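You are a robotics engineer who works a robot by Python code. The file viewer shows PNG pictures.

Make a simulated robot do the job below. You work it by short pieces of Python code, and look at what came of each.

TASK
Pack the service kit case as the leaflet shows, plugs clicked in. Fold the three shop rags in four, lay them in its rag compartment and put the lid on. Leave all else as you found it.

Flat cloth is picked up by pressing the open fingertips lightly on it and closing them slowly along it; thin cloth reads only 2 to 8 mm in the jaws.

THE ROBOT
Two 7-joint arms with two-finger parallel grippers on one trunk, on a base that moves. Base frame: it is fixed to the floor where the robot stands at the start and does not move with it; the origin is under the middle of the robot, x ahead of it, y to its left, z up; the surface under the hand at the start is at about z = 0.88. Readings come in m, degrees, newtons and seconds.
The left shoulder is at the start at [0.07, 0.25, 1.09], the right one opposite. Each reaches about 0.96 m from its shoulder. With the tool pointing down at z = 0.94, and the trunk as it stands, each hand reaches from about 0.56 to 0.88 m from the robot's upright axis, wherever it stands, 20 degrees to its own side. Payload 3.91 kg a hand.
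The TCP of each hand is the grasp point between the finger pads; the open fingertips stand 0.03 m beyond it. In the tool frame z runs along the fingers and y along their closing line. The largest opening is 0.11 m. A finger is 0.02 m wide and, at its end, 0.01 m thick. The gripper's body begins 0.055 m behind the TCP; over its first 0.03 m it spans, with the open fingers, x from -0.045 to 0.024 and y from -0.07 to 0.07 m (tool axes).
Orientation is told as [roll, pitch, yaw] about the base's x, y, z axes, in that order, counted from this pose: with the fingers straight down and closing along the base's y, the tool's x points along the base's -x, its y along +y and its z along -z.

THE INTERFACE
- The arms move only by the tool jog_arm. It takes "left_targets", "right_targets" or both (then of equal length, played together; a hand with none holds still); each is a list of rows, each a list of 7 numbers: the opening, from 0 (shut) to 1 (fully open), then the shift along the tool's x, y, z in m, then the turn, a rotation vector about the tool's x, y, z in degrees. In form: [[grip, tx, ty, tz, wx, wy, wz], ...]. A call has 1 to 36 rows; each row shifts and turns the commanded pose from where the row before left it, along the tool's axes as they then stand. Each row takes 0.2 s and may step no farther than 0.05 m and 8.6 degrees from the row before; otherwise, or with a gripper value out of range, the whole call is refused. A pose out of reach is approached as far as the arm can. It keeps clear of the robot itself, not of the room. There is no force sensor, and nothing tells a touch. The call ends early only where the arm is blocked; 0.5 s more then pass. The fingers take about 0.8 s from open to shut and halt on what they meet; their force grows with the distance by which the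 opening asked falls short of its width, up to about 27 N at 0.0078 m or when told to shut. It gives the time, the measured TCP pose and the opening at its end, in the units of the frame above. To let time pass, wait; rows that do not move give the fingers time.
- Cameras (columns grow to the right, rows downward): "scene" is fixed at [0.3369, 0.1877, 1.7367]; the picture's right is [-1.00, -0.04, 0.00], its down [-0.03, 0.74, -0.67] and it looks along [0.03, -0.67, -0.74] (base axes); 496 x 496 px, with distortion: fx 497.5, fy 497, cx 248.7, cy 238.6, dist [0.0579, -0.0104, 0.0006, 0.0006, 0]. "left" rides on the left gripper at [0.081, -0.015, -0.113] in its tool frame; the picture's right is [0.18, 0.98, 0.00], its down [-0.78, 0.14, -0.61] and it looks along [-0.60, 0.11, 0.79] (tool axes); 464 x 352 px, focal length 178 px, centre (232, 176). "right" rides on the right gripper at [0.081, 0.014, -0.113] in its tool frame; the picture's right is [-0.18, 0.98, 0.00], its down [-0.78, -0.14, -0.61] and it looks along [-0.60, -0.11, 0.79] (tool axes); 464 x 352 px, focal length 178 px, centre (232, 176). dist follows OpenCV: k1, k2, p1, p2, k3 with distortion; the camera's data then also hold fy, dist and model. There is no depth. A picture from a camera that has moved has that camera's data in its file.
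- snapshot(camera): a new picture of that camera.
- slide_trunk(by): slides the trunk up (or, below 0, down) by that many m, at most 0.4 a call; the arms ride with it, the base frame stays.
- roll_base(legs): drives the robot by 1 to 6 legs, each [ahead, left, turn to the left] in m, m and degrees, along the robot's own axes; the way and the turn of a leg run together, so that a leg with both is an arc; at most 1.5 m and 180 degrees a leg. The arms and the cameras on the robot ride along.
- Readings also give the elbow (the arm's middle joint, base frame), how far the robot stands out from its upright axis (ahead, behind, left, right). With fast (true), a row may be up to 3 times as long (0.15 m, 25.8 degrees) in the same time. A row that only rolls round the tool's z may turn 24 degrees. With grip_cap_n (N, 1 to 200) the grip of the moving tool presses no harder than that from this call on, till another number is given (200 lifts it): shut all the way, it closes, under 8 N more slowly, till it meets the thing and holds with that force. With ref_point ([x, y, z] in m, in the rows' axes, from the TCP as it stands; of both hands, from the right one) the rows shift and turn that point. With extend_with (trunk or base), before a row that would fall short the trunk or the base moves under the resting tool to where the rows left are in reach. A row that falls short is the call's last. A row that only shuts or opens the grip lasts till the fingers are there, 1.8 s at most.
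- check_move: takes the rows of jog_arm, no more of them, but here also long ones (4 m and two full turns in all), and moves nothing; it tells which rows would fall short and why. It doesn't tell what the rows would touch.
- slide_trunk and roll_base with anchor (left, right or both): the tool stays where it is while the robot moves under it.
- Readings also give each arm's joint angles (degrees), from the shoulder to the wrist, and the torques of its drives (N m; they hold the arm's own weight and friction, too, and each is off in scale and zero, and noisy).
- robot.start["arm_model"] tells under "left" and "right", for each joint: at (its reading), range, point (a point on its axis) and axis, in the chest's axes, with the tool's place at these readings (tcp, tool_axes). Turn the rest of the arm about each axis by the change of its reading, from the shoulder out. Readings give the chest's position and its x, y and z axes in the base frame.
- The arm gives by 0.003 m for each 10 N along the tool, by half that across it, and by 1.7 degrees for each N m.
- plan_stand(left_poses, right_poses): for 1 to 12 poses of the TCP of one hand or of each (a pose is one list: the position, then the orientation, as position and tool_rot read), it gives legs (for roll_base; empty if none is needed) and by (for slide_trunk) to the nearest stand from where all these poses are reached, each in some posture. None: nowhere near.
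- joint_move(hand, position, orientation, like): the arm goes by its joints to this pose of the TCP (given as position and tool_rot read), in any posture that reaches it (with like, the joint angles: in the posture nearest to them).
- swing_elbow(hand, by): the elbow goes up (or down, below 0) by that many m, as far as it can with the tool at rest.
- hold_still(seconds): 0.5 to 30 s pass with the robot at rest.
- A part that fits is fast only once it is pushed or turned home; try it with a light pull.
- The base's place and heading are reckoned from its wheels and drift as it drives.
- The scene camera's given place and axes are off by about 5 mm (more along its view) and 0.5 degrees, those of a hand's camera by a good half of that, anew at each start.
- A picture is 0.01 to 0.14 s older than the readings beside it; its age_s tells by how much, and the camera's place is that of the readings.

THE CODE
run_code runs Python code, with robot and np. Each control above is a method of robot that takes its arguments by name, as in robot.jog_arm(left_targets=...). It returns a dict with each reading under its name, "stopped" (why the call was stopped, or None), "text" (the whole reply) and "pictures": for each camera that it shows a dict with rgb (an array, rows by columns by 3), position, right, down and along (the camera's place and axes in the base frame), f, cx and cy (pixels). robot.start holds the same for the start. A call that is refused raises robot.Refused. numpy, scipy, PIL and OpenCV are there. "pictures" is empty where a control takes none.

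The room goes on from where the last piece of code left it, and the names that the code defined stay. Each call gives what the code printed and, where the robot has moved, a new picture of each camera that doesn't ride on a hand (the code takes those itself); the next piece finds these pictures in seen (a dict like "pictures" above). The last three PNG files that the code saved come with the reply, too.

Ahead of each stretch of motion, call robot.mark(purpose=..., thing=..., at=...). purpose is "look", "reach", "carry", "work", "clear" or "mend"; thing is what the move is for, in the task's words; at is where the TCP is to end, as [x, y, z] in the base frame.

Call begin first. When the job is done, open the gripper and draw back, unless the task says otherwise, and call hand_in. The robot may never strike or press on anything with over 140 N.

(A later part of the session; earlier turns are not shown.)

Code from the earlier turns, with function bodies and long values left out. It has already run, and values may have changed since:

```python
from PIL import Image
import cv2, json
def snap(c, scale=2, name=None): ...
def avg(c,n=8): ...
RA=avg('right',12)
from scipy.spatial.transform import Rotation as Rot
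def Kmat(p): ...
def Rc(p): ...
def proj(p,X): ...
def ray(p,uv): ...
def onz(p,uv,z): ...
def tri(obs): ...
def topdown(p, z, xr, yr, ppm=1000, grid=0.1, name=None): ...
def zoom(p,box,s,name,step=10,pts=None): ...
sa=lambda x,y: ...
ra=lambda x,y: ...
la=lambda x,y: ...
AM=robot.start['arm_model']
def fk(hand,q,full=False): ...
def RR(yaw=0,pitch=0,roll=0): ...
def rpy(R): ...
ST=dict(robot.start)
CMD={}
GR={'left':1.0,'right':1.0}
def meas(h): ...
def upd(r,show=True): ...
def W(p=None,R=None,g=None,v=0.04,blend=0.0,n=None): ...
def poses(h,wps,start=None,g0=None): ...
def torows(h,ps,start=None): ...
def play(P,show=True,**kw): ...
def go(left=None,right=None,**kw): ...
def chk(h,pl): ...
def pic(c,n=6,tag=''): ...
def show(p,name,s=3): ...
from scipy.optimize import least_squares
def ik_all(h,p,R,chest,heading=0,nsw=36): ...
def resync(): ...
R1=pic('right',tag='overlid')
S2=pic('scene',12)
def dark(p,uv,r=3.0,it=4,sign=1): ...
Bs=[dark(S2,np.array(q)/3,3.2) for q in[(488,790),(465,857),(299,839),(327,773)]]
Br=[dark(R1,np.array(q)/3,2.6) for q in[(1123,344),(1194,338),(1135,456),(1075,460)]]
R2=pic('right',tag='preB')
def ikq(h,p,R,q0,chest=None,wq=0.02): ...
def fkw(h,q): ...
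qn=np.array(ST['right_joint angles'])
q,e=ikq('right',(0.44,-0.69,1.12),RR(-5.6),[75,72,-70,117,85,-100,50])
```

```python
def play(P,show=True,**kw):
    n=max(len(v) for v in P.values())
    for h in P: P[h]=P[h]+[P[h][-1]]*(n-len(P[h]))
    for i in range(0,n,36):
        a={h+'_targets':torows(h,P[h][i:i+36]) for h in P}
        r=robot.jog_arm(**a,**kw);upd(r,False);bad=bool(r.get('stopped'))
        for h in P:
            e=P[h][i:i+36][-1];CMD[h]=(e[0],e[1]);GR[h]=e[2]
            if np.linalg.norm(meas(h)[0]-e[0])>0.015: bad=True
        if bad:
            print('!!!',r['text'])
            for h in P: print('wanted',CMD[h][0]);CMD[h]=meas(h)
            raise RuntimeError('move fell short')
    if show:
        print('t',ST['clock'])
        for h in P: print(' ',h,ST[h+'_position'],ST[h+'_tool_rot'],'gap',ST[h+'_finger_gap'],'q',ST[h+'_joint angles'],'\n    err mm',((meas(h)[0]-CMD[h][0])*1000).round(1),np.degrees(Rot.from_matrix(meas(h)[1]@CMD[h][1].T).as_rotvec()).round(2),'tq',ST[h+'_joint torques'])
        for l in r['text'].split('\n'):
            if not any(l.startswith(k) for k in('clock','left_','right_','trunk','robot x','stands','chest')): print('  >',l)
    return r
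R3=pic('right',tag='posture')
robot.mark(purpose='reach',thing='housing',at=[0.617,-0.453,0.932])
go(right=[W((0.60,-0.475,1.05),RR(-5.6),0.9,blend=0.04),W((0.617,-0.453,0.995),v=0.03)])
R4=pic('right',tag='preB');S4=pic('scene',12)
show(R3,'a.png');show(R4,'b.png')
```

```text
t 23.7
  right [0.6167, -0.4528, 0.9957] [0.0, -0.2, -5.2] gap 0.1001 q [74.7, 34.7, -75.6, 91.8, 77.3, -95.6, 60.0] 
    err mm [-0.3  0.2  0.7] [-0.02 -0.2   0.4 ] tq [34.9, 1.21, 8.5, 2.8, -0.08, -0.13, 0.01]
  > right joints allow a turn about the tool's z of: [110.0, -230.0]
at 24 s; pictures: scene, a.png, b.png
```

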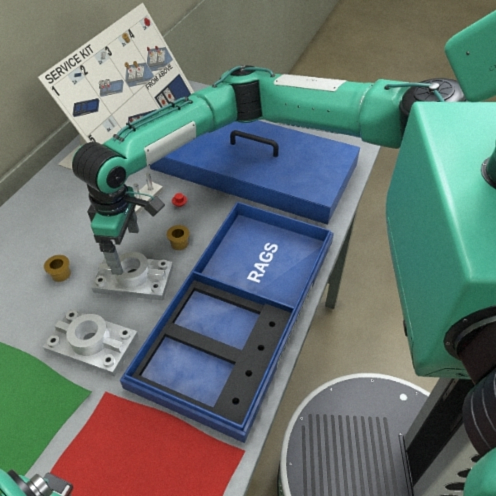

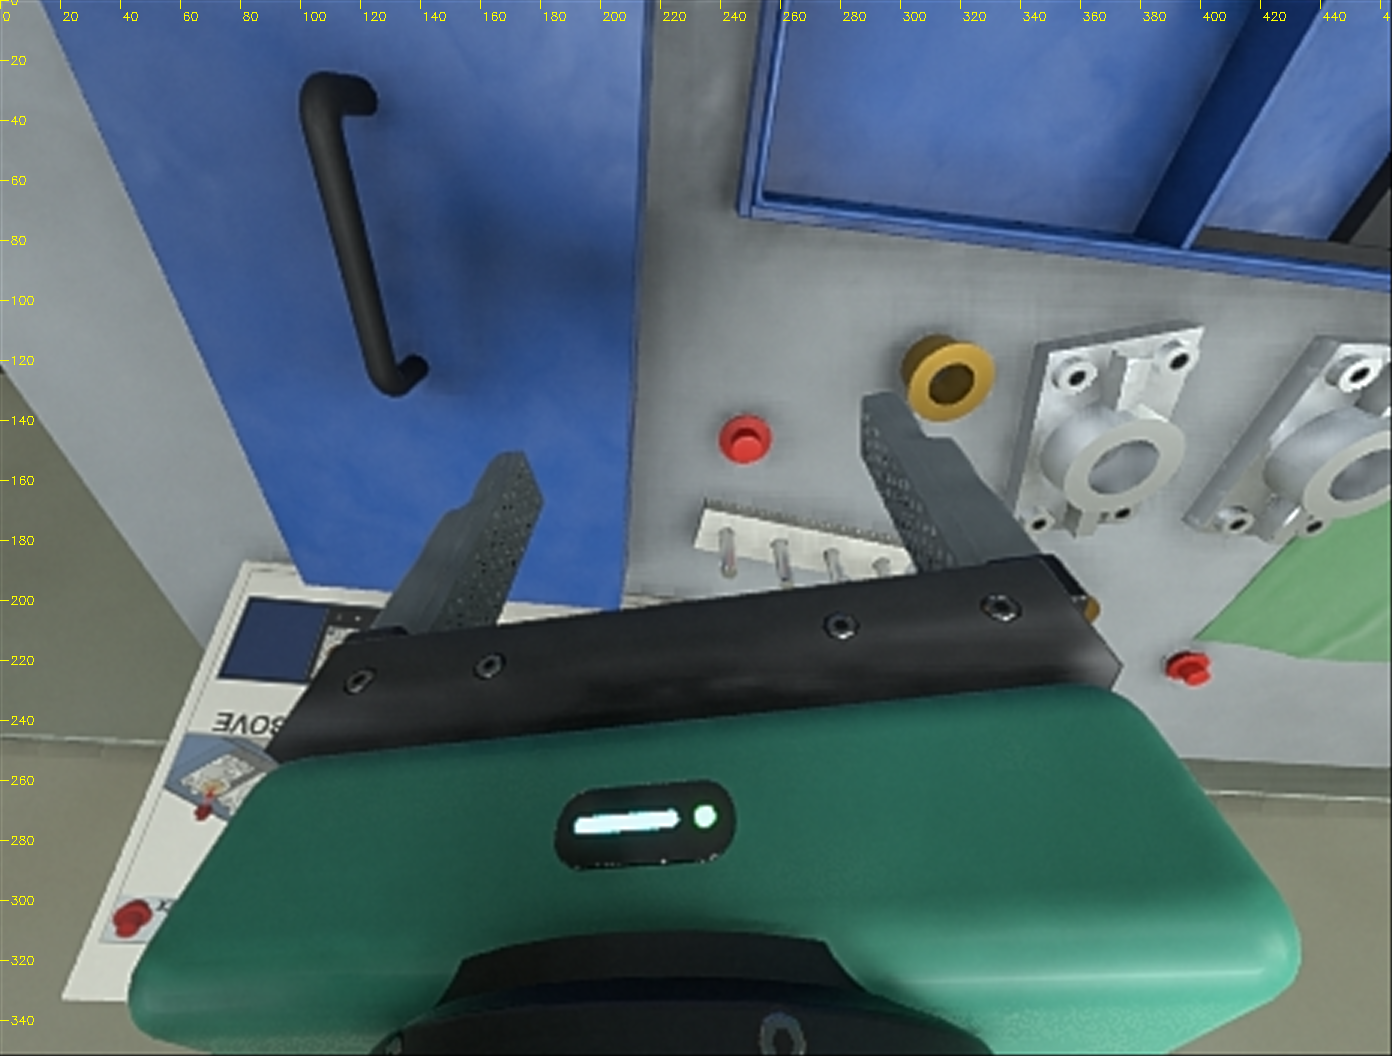

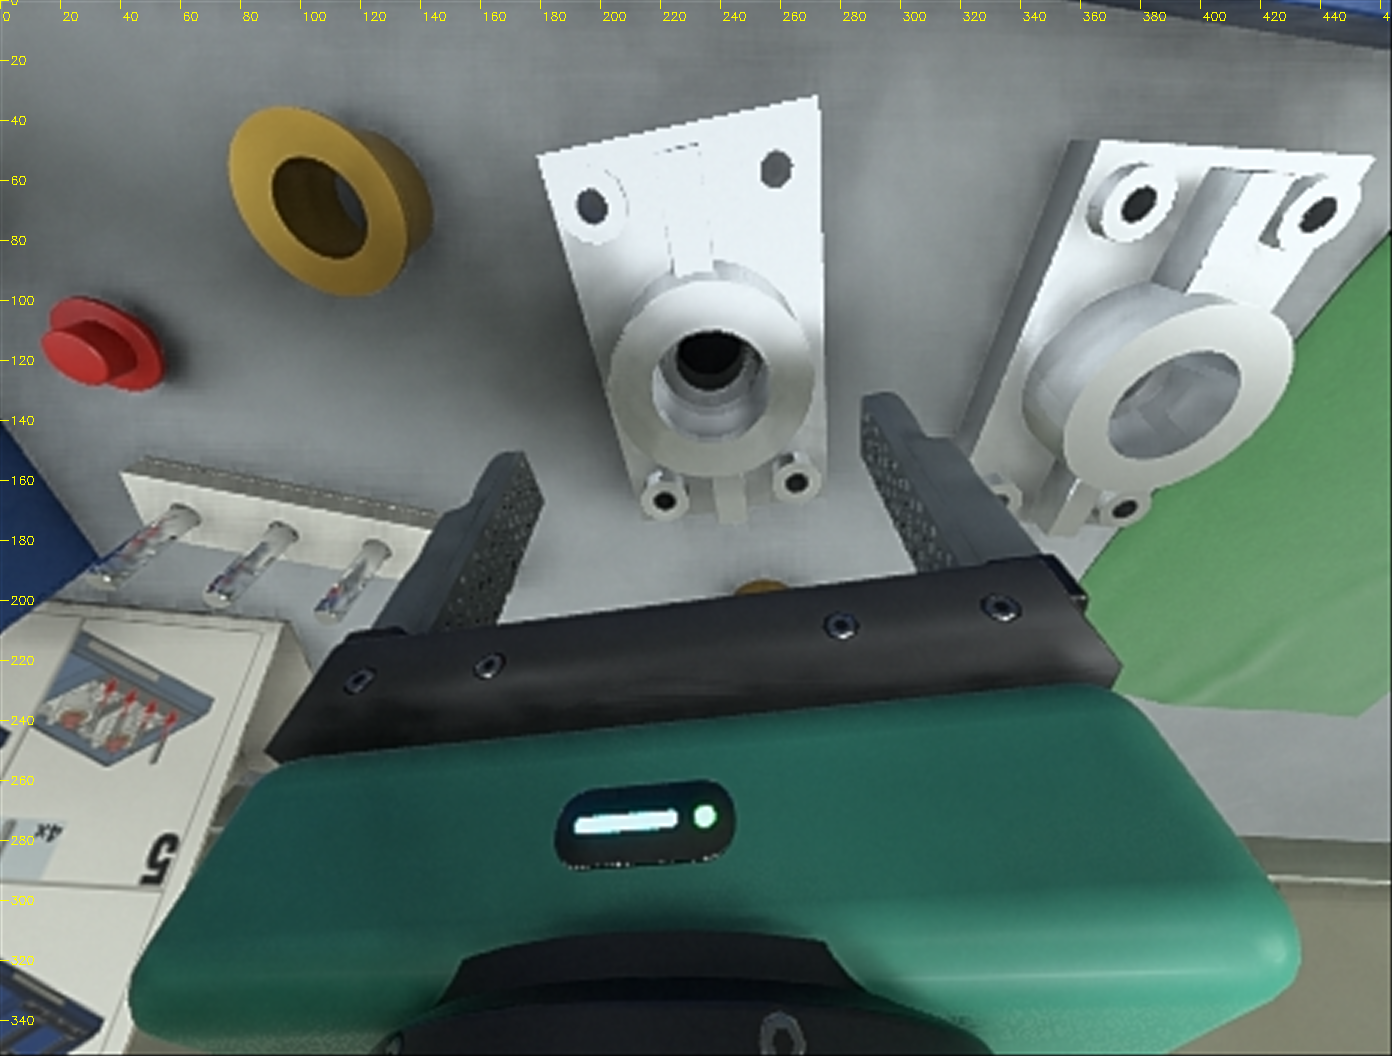

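```python
def tool2w(p,X): t,R=p['tool'];return np.asarray(X)@R.T+t
def camtool(p):
    t,R=p['tool'];return R.T@(p['position']-t),Rc(p)@R
for p in(RA,R1,R2,R3,R4): c,M=camtool(p);print(c,Rot.from_matrix(M).as_rotvec(degrees=True))
def fingerpts(g): return np.array([[x,s*(g/2+d),z] for s in(-1,1) for x in(-.01,.01) for d in(0,.01) for z in(0.03,)]+[[x,s*g/2,z] for s in(-1,1) for x in(-.01,.01) for z in(0,0.01,0.02,-0.01,-0.02)])
uv=proj(R4,tool2w(R4,fingerpts(0.1001)))
a=zoom(R4,(130,140,190,215),11,None,pts=uv);b=zoom(R4,(275,120,335,195),11,None,pts=uv);Image.fromarray(np.hstack([a,b])).save('a.png')
obsB={ 'R1':(R1,Br),'R2':(R2,[dark(R2,np.array(q)/3,r) for q,r in[((658,214),6),((799,185),6),((812,436),4),((703,453),4)]]),
 'R3':(R3,[dark(R3,np.array(q)/3,r) for q,r in[((1077,375),4),((1179,359),4),((1123,513),3),((1040,524),3)]]),
 'R4':(R4,[dark(R4,np.array(q)/3,r) for q,r in[((592,206),7.5),((776,169),8),((797,483),5),((664,500),5)]])}
HB=np.array([[-.059,-.03,0],[-.059,.03,0],[.059,.03,0],[.059,-.03,0]])
def fitH(p,uv,x0=(0.617,-0.453,0.905,-5.6)):
    def f(x): return (proj(p,HB@Rot.from_euler('z',x[3],degrees=True).as_matrix().T+x[:3])-np.array(uv)).ravel()
    s=least_squares(f,x0);return s.x,np.abs(s.fun).max()
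for k,(p,uv) in obsB.items(): print(k,*fitH(p,uv))
print('S',*fitH(S2,Bs))
print([tri([(p,uv[i]) for p,uv in obsB.values()]) for i in range(4)])
```

```text
[ 0.0807  0.0149 -0.1133] [ 27.6773  33.0887 -96.2147]
[ 0.0808  0.0148 -0.1128] [ 27.6757  33.143  -96.2033]
[ 0.0803  0.0148 -0.1131] [ 27.696   33.0894 -96.2153]
[ 0.0808  0.0146 -0.113 ] [ 27.6687  33.1247 -96.2108]
[ 0.0808  0.0146 -0.1131] [ 27.7248  33.0805 -96.256 ]
R1 [ 0.6197 -0.4535  0.905  -5.9035] 0.09651023744447684
R2 [ 0.6126 -0.4506  0.9065 -6.0834] 0.026190440730999853
R3 [ 0.6166 -0.4491  0.9091 -5.5826] 0.22856045879132125
R4 [ 0.6141 -0.4462  0.9083 -5.915 ] 0.29621352965557435
S [ 0.6133 -0.4528  0.9055 -5.3451] 0.07580215630531484
[(array([ 0.5543, -0.4734,  0.9054]), [0.0052, 0.0036, 0.0027, 0.0035]), (array([ 0.5605, -0.4137,  0.9056]), [0.0055, 0.0033, 0.0024, 0.0038]), (array([ 0.6807, -0.4248,  0.9032]), [0.0041, 0.0042, 0.0039, 0.0027]), (array([ 0.6737, -0.4856,  0.904 ]), [0.0039, 0.004, 0.0039, 0.0022])]
at 24 s; pictures: a.png
```

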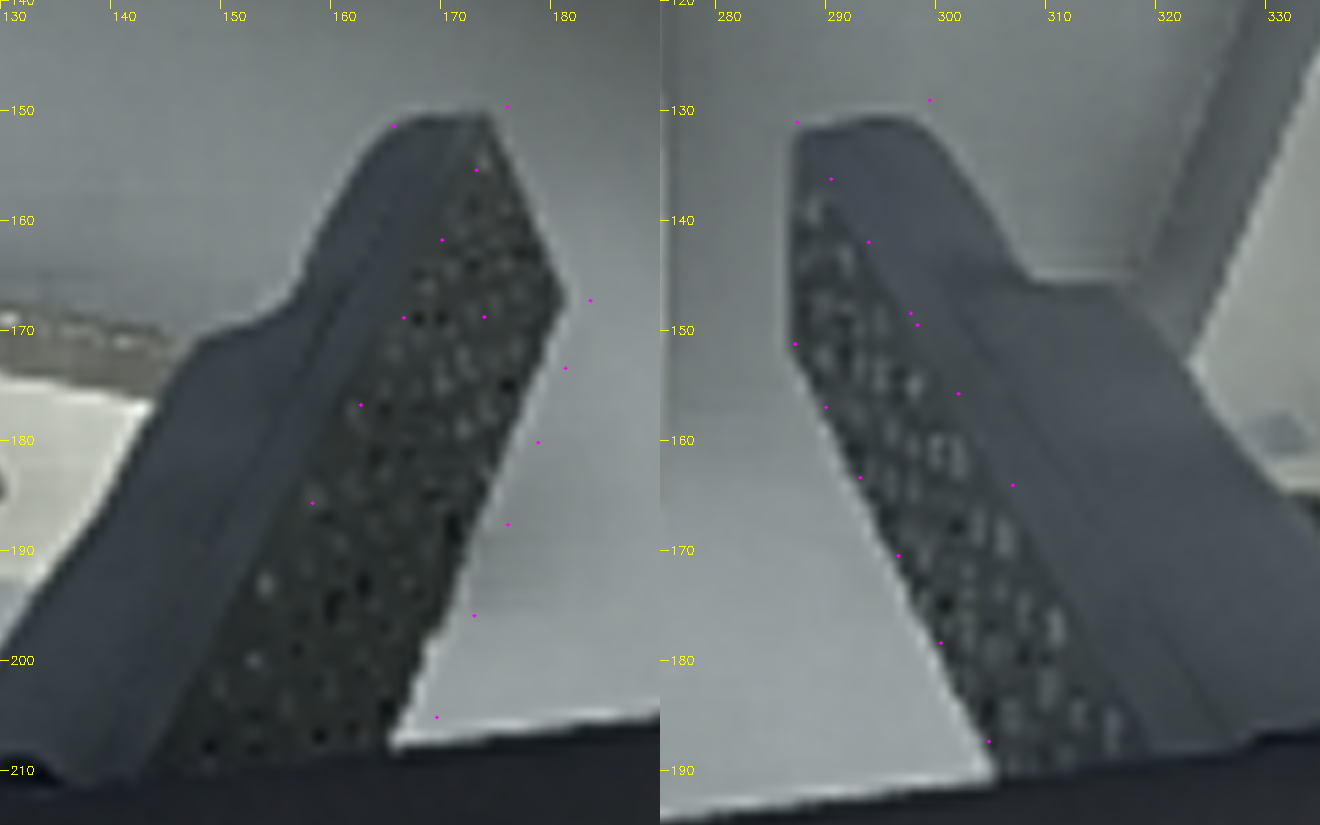

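```python
CAL={'right':np.zeros(6),'left':np.zeros(6)}
def cc(p,x=None):
    """picture with the corrected camera pose"""
    if p.get('cam','scene')=='scene': return p
    x=CAL[p['cam']] if x is None else x
    t,R=p['tool'];q=dict(p);D=R@Rot.from_rotvec(x[3:],degrees=True).as_matrix()@R.T
    q['position']=p['position']+R@x[:3]
    for k in('right','down','along'): q[k]=D@p[k]
    return q
def linedist(a,b,q):
    d=(b-a)/np.linalg.norm(b-a);return d[0]*(q[1]-a[1])-d[1]*(q[0]-a[0])
def fcal(x):
    c=cc(R4,x[:6]);g=0.1001/2+x[6];P=lambda X:proj(c,tool2w(R4,np.array(X)))
    r=[(P([.01,-g,.03])-(174.3,150.5)),(P([-.01,-g,.03])-(181.4,167.5)),(P([.01,g,.03])-(286.9,131.8)),(P([-.01,g,.03])-(286.8,151.4)),
       [linedist(P([-.01,-g,.03]),P([-.01,-g,-.02]),(165.6,208))],[linedist(P([-.01,g,.03]),P([-.01,g,-.02]),(305.5,190.9))]]
    return np.r_[np.concatenate(r)/0.3,x[:3]/0.002,x[3:6]/0.25,x[6]/0.0003]
s=least_squares(fcal,np.zeros(7),x_scale=[.001]*3+[.1]*3+[.001]);print(s.x,s.fun)
CAL['right']=s.x[:6]
for k,(p,uv) in obsB.items(): print(k,*fitH(cc(p),uv))
xB,_=fitH(cc(R4),obsB['R4'][1])
def circ(c,r,n=24): a=np.linspace(0,2*np.pi,n,endpoint=False);return np.c_[c[0]+r*np.cos(a),c[1]+r*np.sin(a),np.full(n,c[2])]
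def rect(c,yaw,L,Wd,n=6):
    t=np.linspace(-.5,.5,n);P=np.r_[np.c_[t*L,np.full(n,-Wd/2)],np.c_[t*L,np.full(n,Wd/2)],np.c_[np.full(n,-L/2),t*Wd],np.c_[np.full(n,L/2),t*Wd]]
    return np.c_[P,np.zeros(len(P))]@Rot.from_euler('z',yaw,degrees=True).as_matrix().T+c
pts=np.r_[circ((xB[0],xB[1],xB[2]+0.024),0.034),circ((xB[0],xB[1],xB[2]+0.024),0.02),rect((xB[0],xB[1],xB[2]-0.008),xB[3],0.148,0.088)]
zoom(R4,(160,20,300,185),7,'a.png',pts=proj(cc(R4),pts))
```

```text
[-0.0007  0.0014  0.001   0.1069  0.1339 -0.0955  0.0004] [-1.2477 -1.4402  0.6721  0.8416 -0.0156 -1.0763 -0.3151  1.1535  1.1716 -0.2322 -0.3526  0.6778  0.4767  0.4275  0.5356 -0.382   1.476 ]
R1 [ 0.6189 -0.4523  0.9023 -5.8747] 0.08443561189994853
R2 [ 0.6128 -0.4496  0.9052 -5.9841] 0.03055971211341557
R3 [ 0.6165 -0.4477  0.9068 -5.5486] 0.2014166646341664
R4 [ 0.6145 -0.4452  0.9071 -5.8099] 0.2611553721766313
at 24 s; pictures: a.png
```

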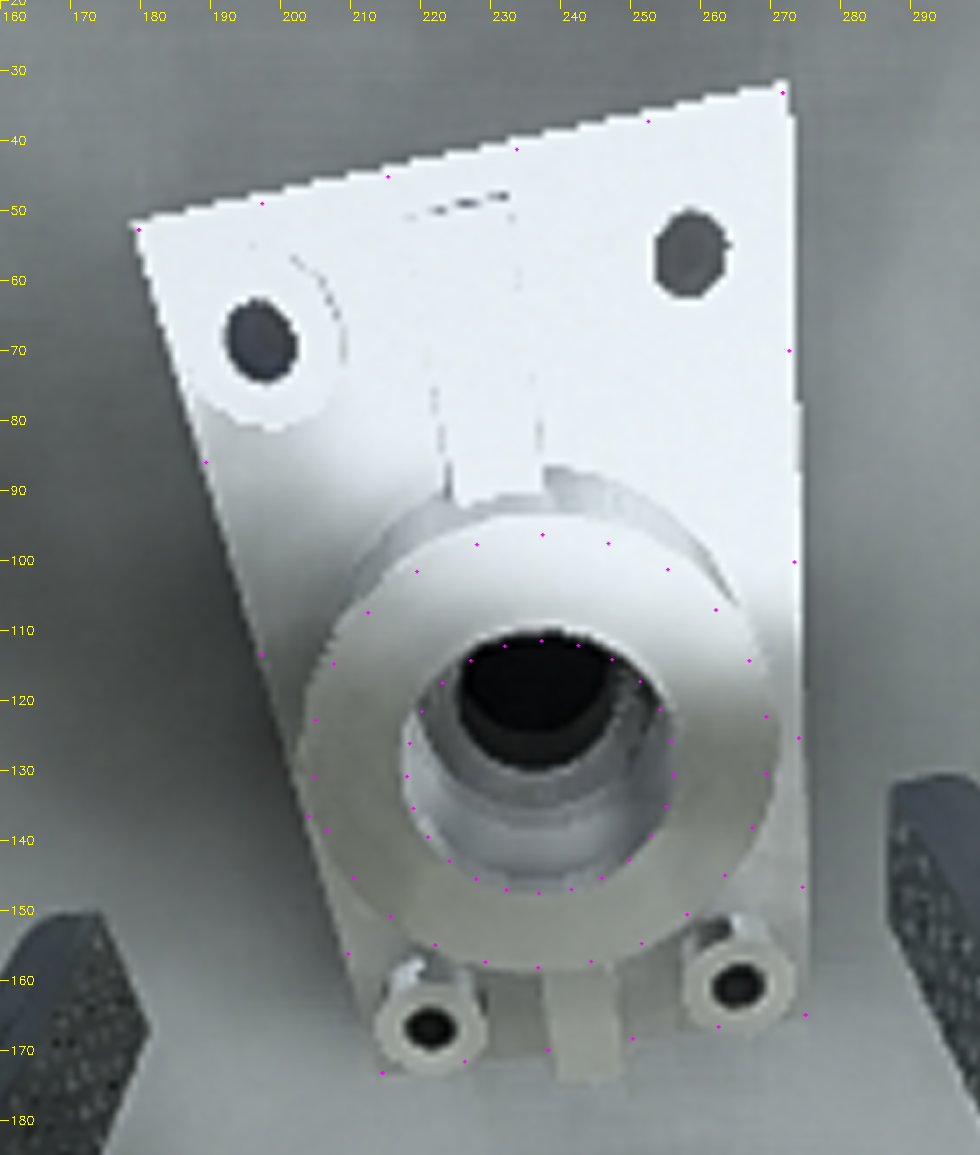

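```python
robot.mark(purpose='reach',thing='housing',at=[0.6145,-0.4452,0.933])
go(right=[W((0.6145,-0.4452,0.965),RR(-5.9),0.85,v=0.025,blend=0.01),W((0.6145,-0.4452,0.933),v=0.018),W(g=0.5,n=1)])
R5=pic('right',tag='graspB')
zoom(R5,(100,0,380,240),5,'a.png')
```

```text
t 25.4
  right [0.6148, -0.4451, 0.9337] [0.0, 0.0, -5.7] gap 0.0719 q [70.5, 33.5, -78.4, 89.8, 73.7, -90.3, 60.2] 
    err mm [0.3 0.1 0.7] [0.  0.  0.2] tq [35.09, 1.95, 9.23, 2.96, -0.09, 0.04, 0.06]
  > right joints allow a turn about the tool's z of: [120.0, -230.0]
at 25 s; pictures: scene, a.png
```

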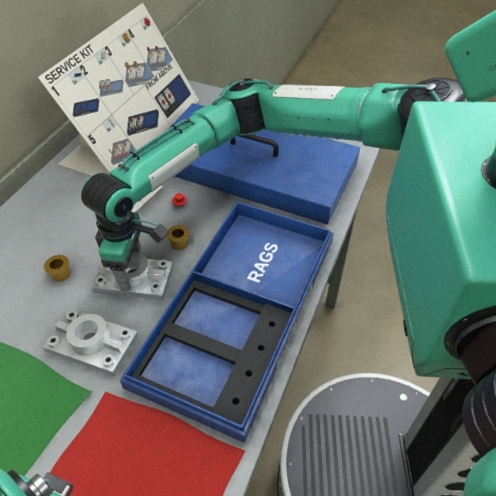

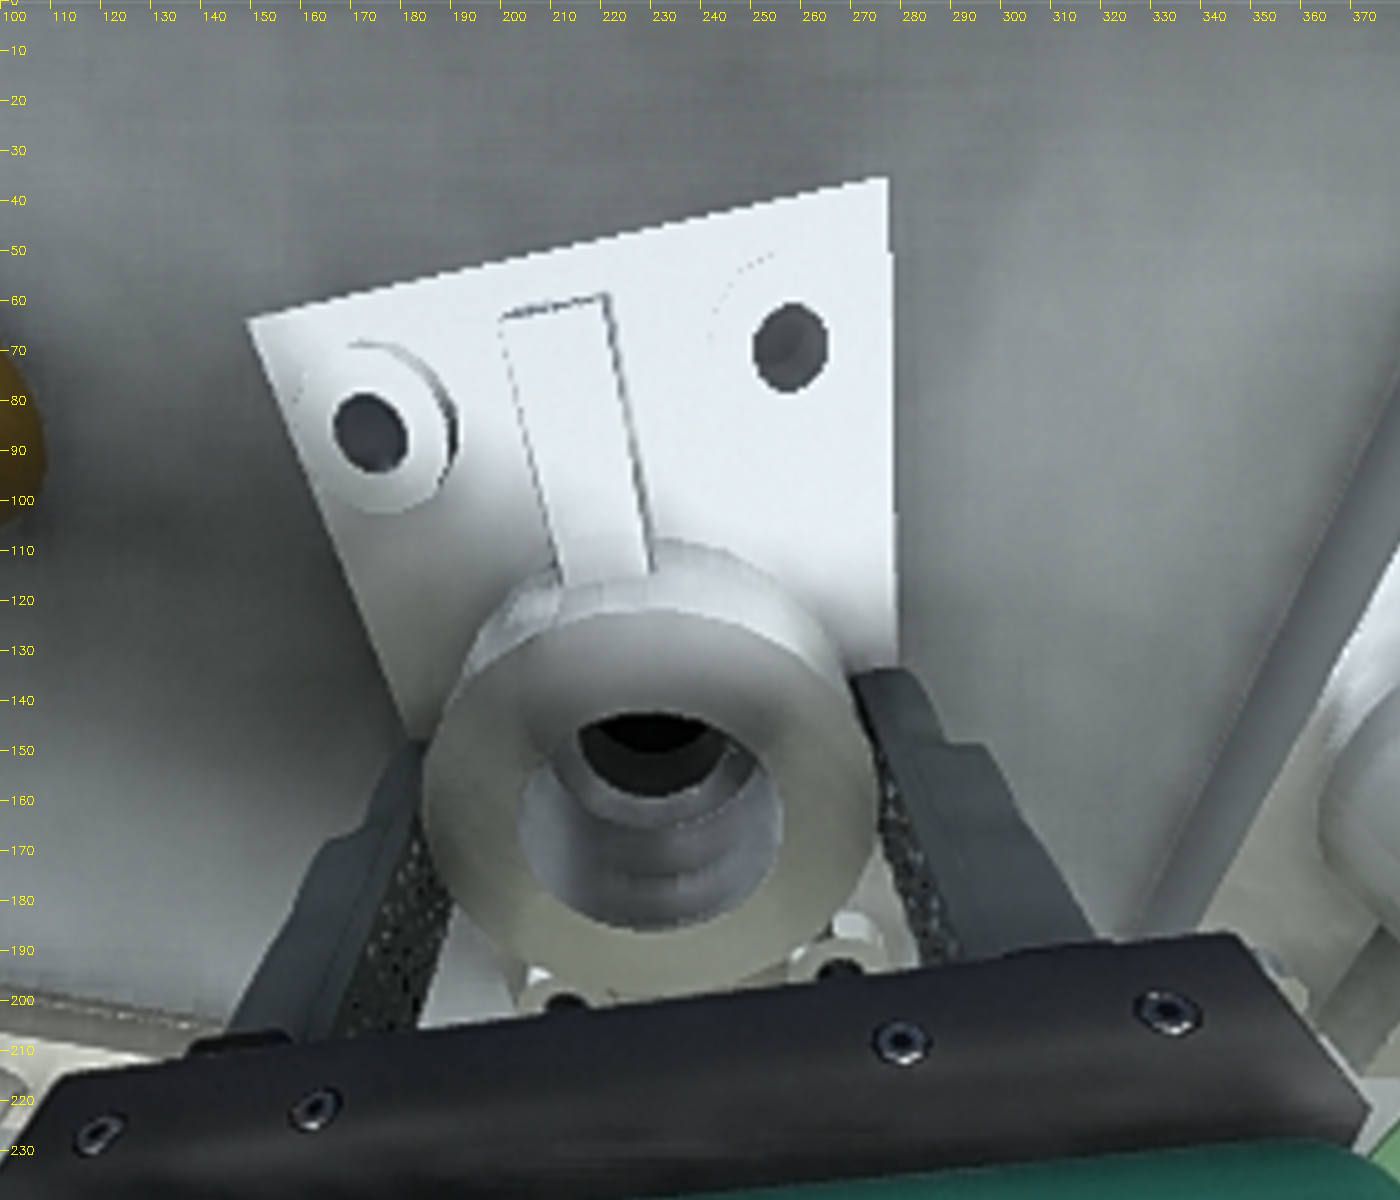

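```python
robot.mark(purpose='carry',thing='housing',at=[0.426,-0.342,0.937])
go(right=[W((0.6145,-0.4452,1.005),RR(-5.9),v=0.03,blend=0.025),W((0.426,-0.342,0.992),RR(-21.5),v=0.03)])
R6=pic('right',tag='hoverB');S5=pic('scene',12)
show(R6,'a.png');zoom(S5,(110,220,320,440),6,'b.png')
```

```text
t 27.9
  right [0.4256, -0.3418, 0.9929] [-0.1, -0.2, -21.1] gap 0.0719 q [69.6, 28.6, -77.5, 120.8, 75.3, -101.1, 109.8] 
    err mm [-0.4  0.2  0.9] [-0.17 -0.15  0.4 ] tq [33.55, 0.57, 10.66, 3.92, 0.02, -0.06, 0.0]
  > right joints allow a turn about the tool's z of: [60.0, -280.0]
at 28 s; pictures: scene, a.png, b.png
```

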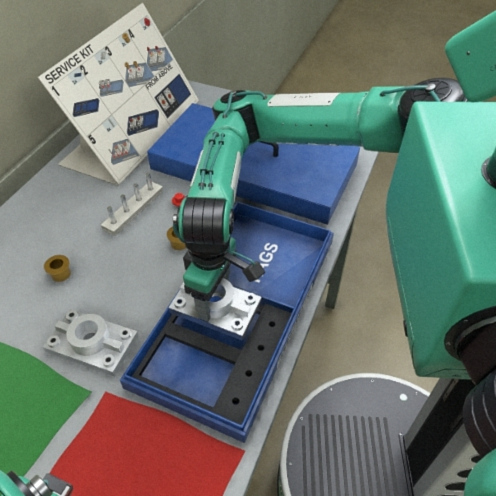

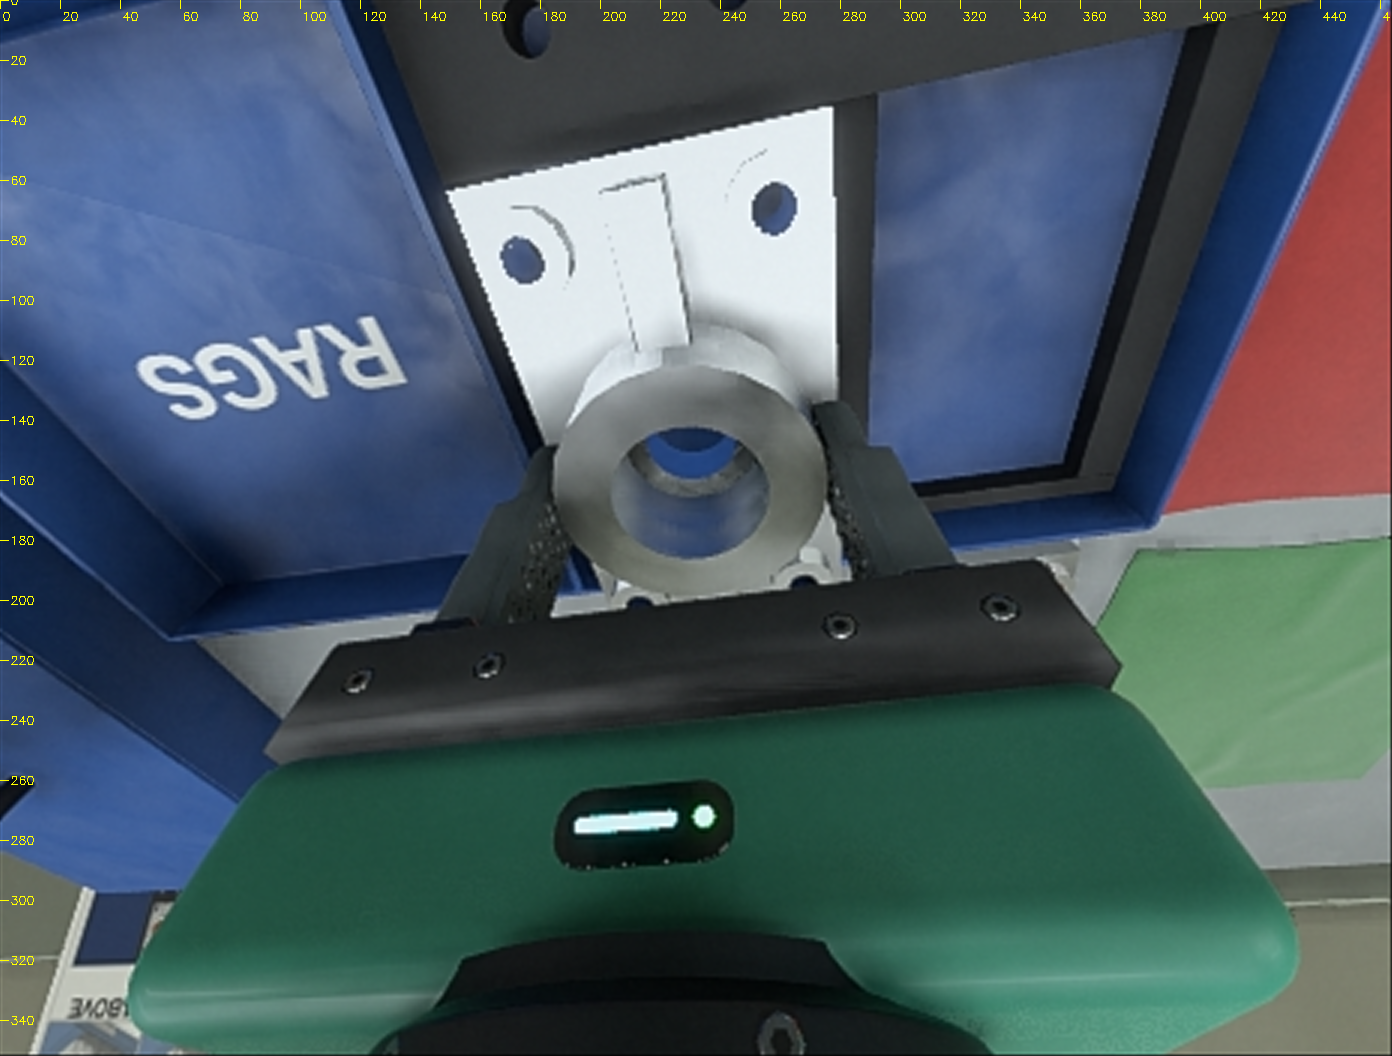

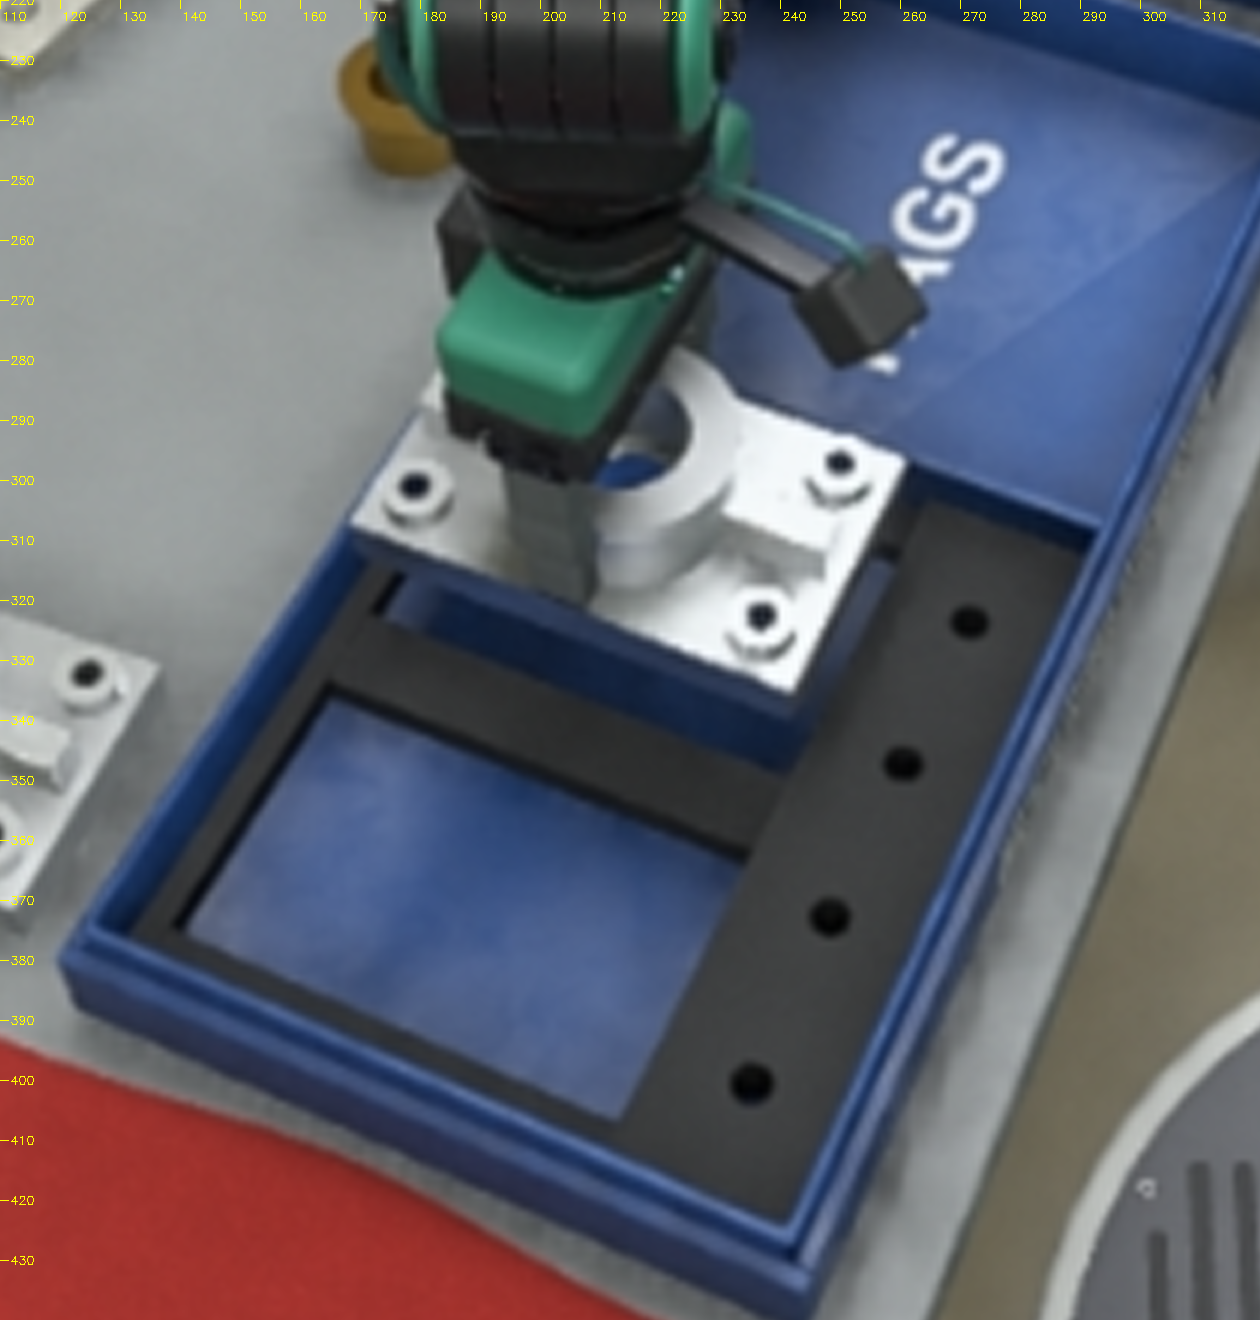

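```python
from scipy.ndimage import map_coordinates, gaussian_filter1d
def Rz(y): return Rot.from_euler('z',y,degrees=True).as_matrix()
def findedge(img,uv,nrm,rng,pol):
    ts=np.arange(-rng-1.5,rng+1.51,0.25);tg_=np.array([-nrm[1],nrm[0]]);pr=0
    for o in(-1,0,1):
        P=uv+ts[:,None]*nrm+o*tg_;pr=pr+map_coordinates(img,[P[:,1],P[:,0]],order=1,mode='nearest')/3
    g=gaussian_filter1d(pr,2,order=1)*4;g=g*pol if pol else np.abs(g)
    k=6+int(np.argmax(g[6:-6]))
    if k in(6,len(g)-7): return None,0
    d=g[k-1]-2*g[k]+g[k+1];t=ts[k]+(0.25*0.5*(g[k-1]-g[k+1])/d if d<0 else 0)
    return uv+t*nrm,g[k]
def chan(p,c):
    im=p['rgb'].astype(float)
    return {'r':im[...,0],'b':im[...,2],'g':im[...,1],'l':im.mean(2),'br':im[...,2]-im[...,0],'rb':im[...,0]-im[...,2],'rg':im[...,0]-im[...,1]}[c]
def measure(p,edges,rng=2.5,thr=4):
    """edges: list of (A,B,inside_dir,channel,polarity,ts); polarity: sign of the change along inside_dir"""
    out=[]
    for i,(A,B,ins,c,pol,ts) in enumerate(edges):
        img=chan(p,c)
        for t in ts:
            X=A+t*(B-A);u,u2,u3=proj(p,np.array([X,X+1e-3*(B-A),X+1e-3*np.array(ins)]))
            if not(2<u[0]<img.shape[1]-3 and 2<u[1]<img.shape[0]-3): continue
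            d=(u2-u)/np.linalg.norm(u2-u);n=np.array([-d[1],d[0]]);n*=np.sign(n@(u3-u))
            q,s=findedge(img,u,n,rng,pol)
            if q is not None and s>thr: out.append((i,t,q))
    return out
def eres(p,edges,ms):
    if not ms: return np.zeros(0)
    A=np.array([edges[i][0]+t*(edges[i][1]-edges[i][0]) for i,t,q in ms]);D=np.array([edges[i][1]-edges[i][0] for i,t,q in ms]);Q=np.array([q for i,t,q in ms])
    u=proj(p,A);d=proj(p,A+1e-3*D)-u;d/=np.linalg.norm(d,axis=1,keepdims=True)
    return d[:,0]*(Q-u)[:,1]-d[:,1]*(Q-u)[:,0]
# case frame: origin on the floor between the two pockets; a inward, b left
def pocket_edges(pose,m,sel):
    L,Wd,pit,zp,zb=m[:5];R=Rz(pose[3]);T=lambda a,b,z:R@np.array([a,b,z])+pose[:3];E=[]
    for key,(t0,t1) in sel.items():
        k,nm=int(key[0]),key[1:];b0=pit/2 if k==1 else -pit/2;ts=np.linspace(t0,t1,10)
        z=0 if nm.endswith('bot') else (zb if nm.startswith('near') else zp)
        c,pol=('r',-1) if nm.endswith('top') else ('b',1)
        if nm.startswith('far'): E.append((T(L/2,b0-Wd/2,z),T(L/2,b0+Wd/2,z),-R[:,0],c,pol,ts))
        if nm.startswith('near'): E.append((T(-L/2,b0-Wd/2,z),T(-L/2,b0+Wd/2,z),R[:,0],c,pol,ts))
        if nm.startswith('left'): E.append((T(-L/2,b0+Wd/2,z),T(L/2,b0+Wd/2,z),-R[:,1],c,pol,ts))
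        if nm.startswith('right'): E.append((T(-L/2,b0-Wd/2,z),T(L/2,b0-Wd/2,z),R[:,1],c,pol,ts))
    return E
F=(0.12,0.88)
selS={k+n:F for k in'12' for n in('fartop','farbot','righttop','rightbot','leftocc','nearocc')}
selRA={**{k+n:F for k in'12' for n in('fartop','farbot','lefttop','leftbot')},'1rightocc':F,'2nearocc':F,'1nearocc':(0.1,0.5)}
selR6={'1fartop':(0.2,.9),'1farbot':(0.2,.9),'1lefttop':F,'1leftbot':F,'1rightocc':(0.1,0.65),'1nearocc':F}
cen=np.array([0.4237,-0.350,0.886])+Rz(-21.1)@np.array([0,0.06,0])
views=[[S2,selS,np.r_[cen,-21.1]],[cc(RA),selRA,np.r_[cen+[0.002,0.004,0.002],-21.5]],[cc(R6),selR6,np.r_[cen+[0.002,0.008,0.002],-21.5]]]
m=np.array([0.154,0.093,0.120,0.01,0.022])
def draw(p,E,box,s,name,ms=None):
    pts=np.concatenate([proj(p,e[0]+np.linspace(0,1,14)[:,None]*(e[1]-e[0])) for e in E]);z=zoom(p,box,s,None,pts=pts)
    for i,t,q in ms or []: cv2.circle(z,(int((q[0]-box[0])*s),int((q[1]-box[1])*s)),2,(0,255,0),-1)
    Image.fromarray(z).save(name)
for v,box,s,n in zip(views,[(120,270,300,430),(290,0,464,160),(270,0,464,190)],[7,7,6],'abc'): draw(v[0],pocket_edges(v[2],m,v[1]),box,s,n+'.png')
```

```text
at 28 s; pictures: a.png, b.png, c.png
```

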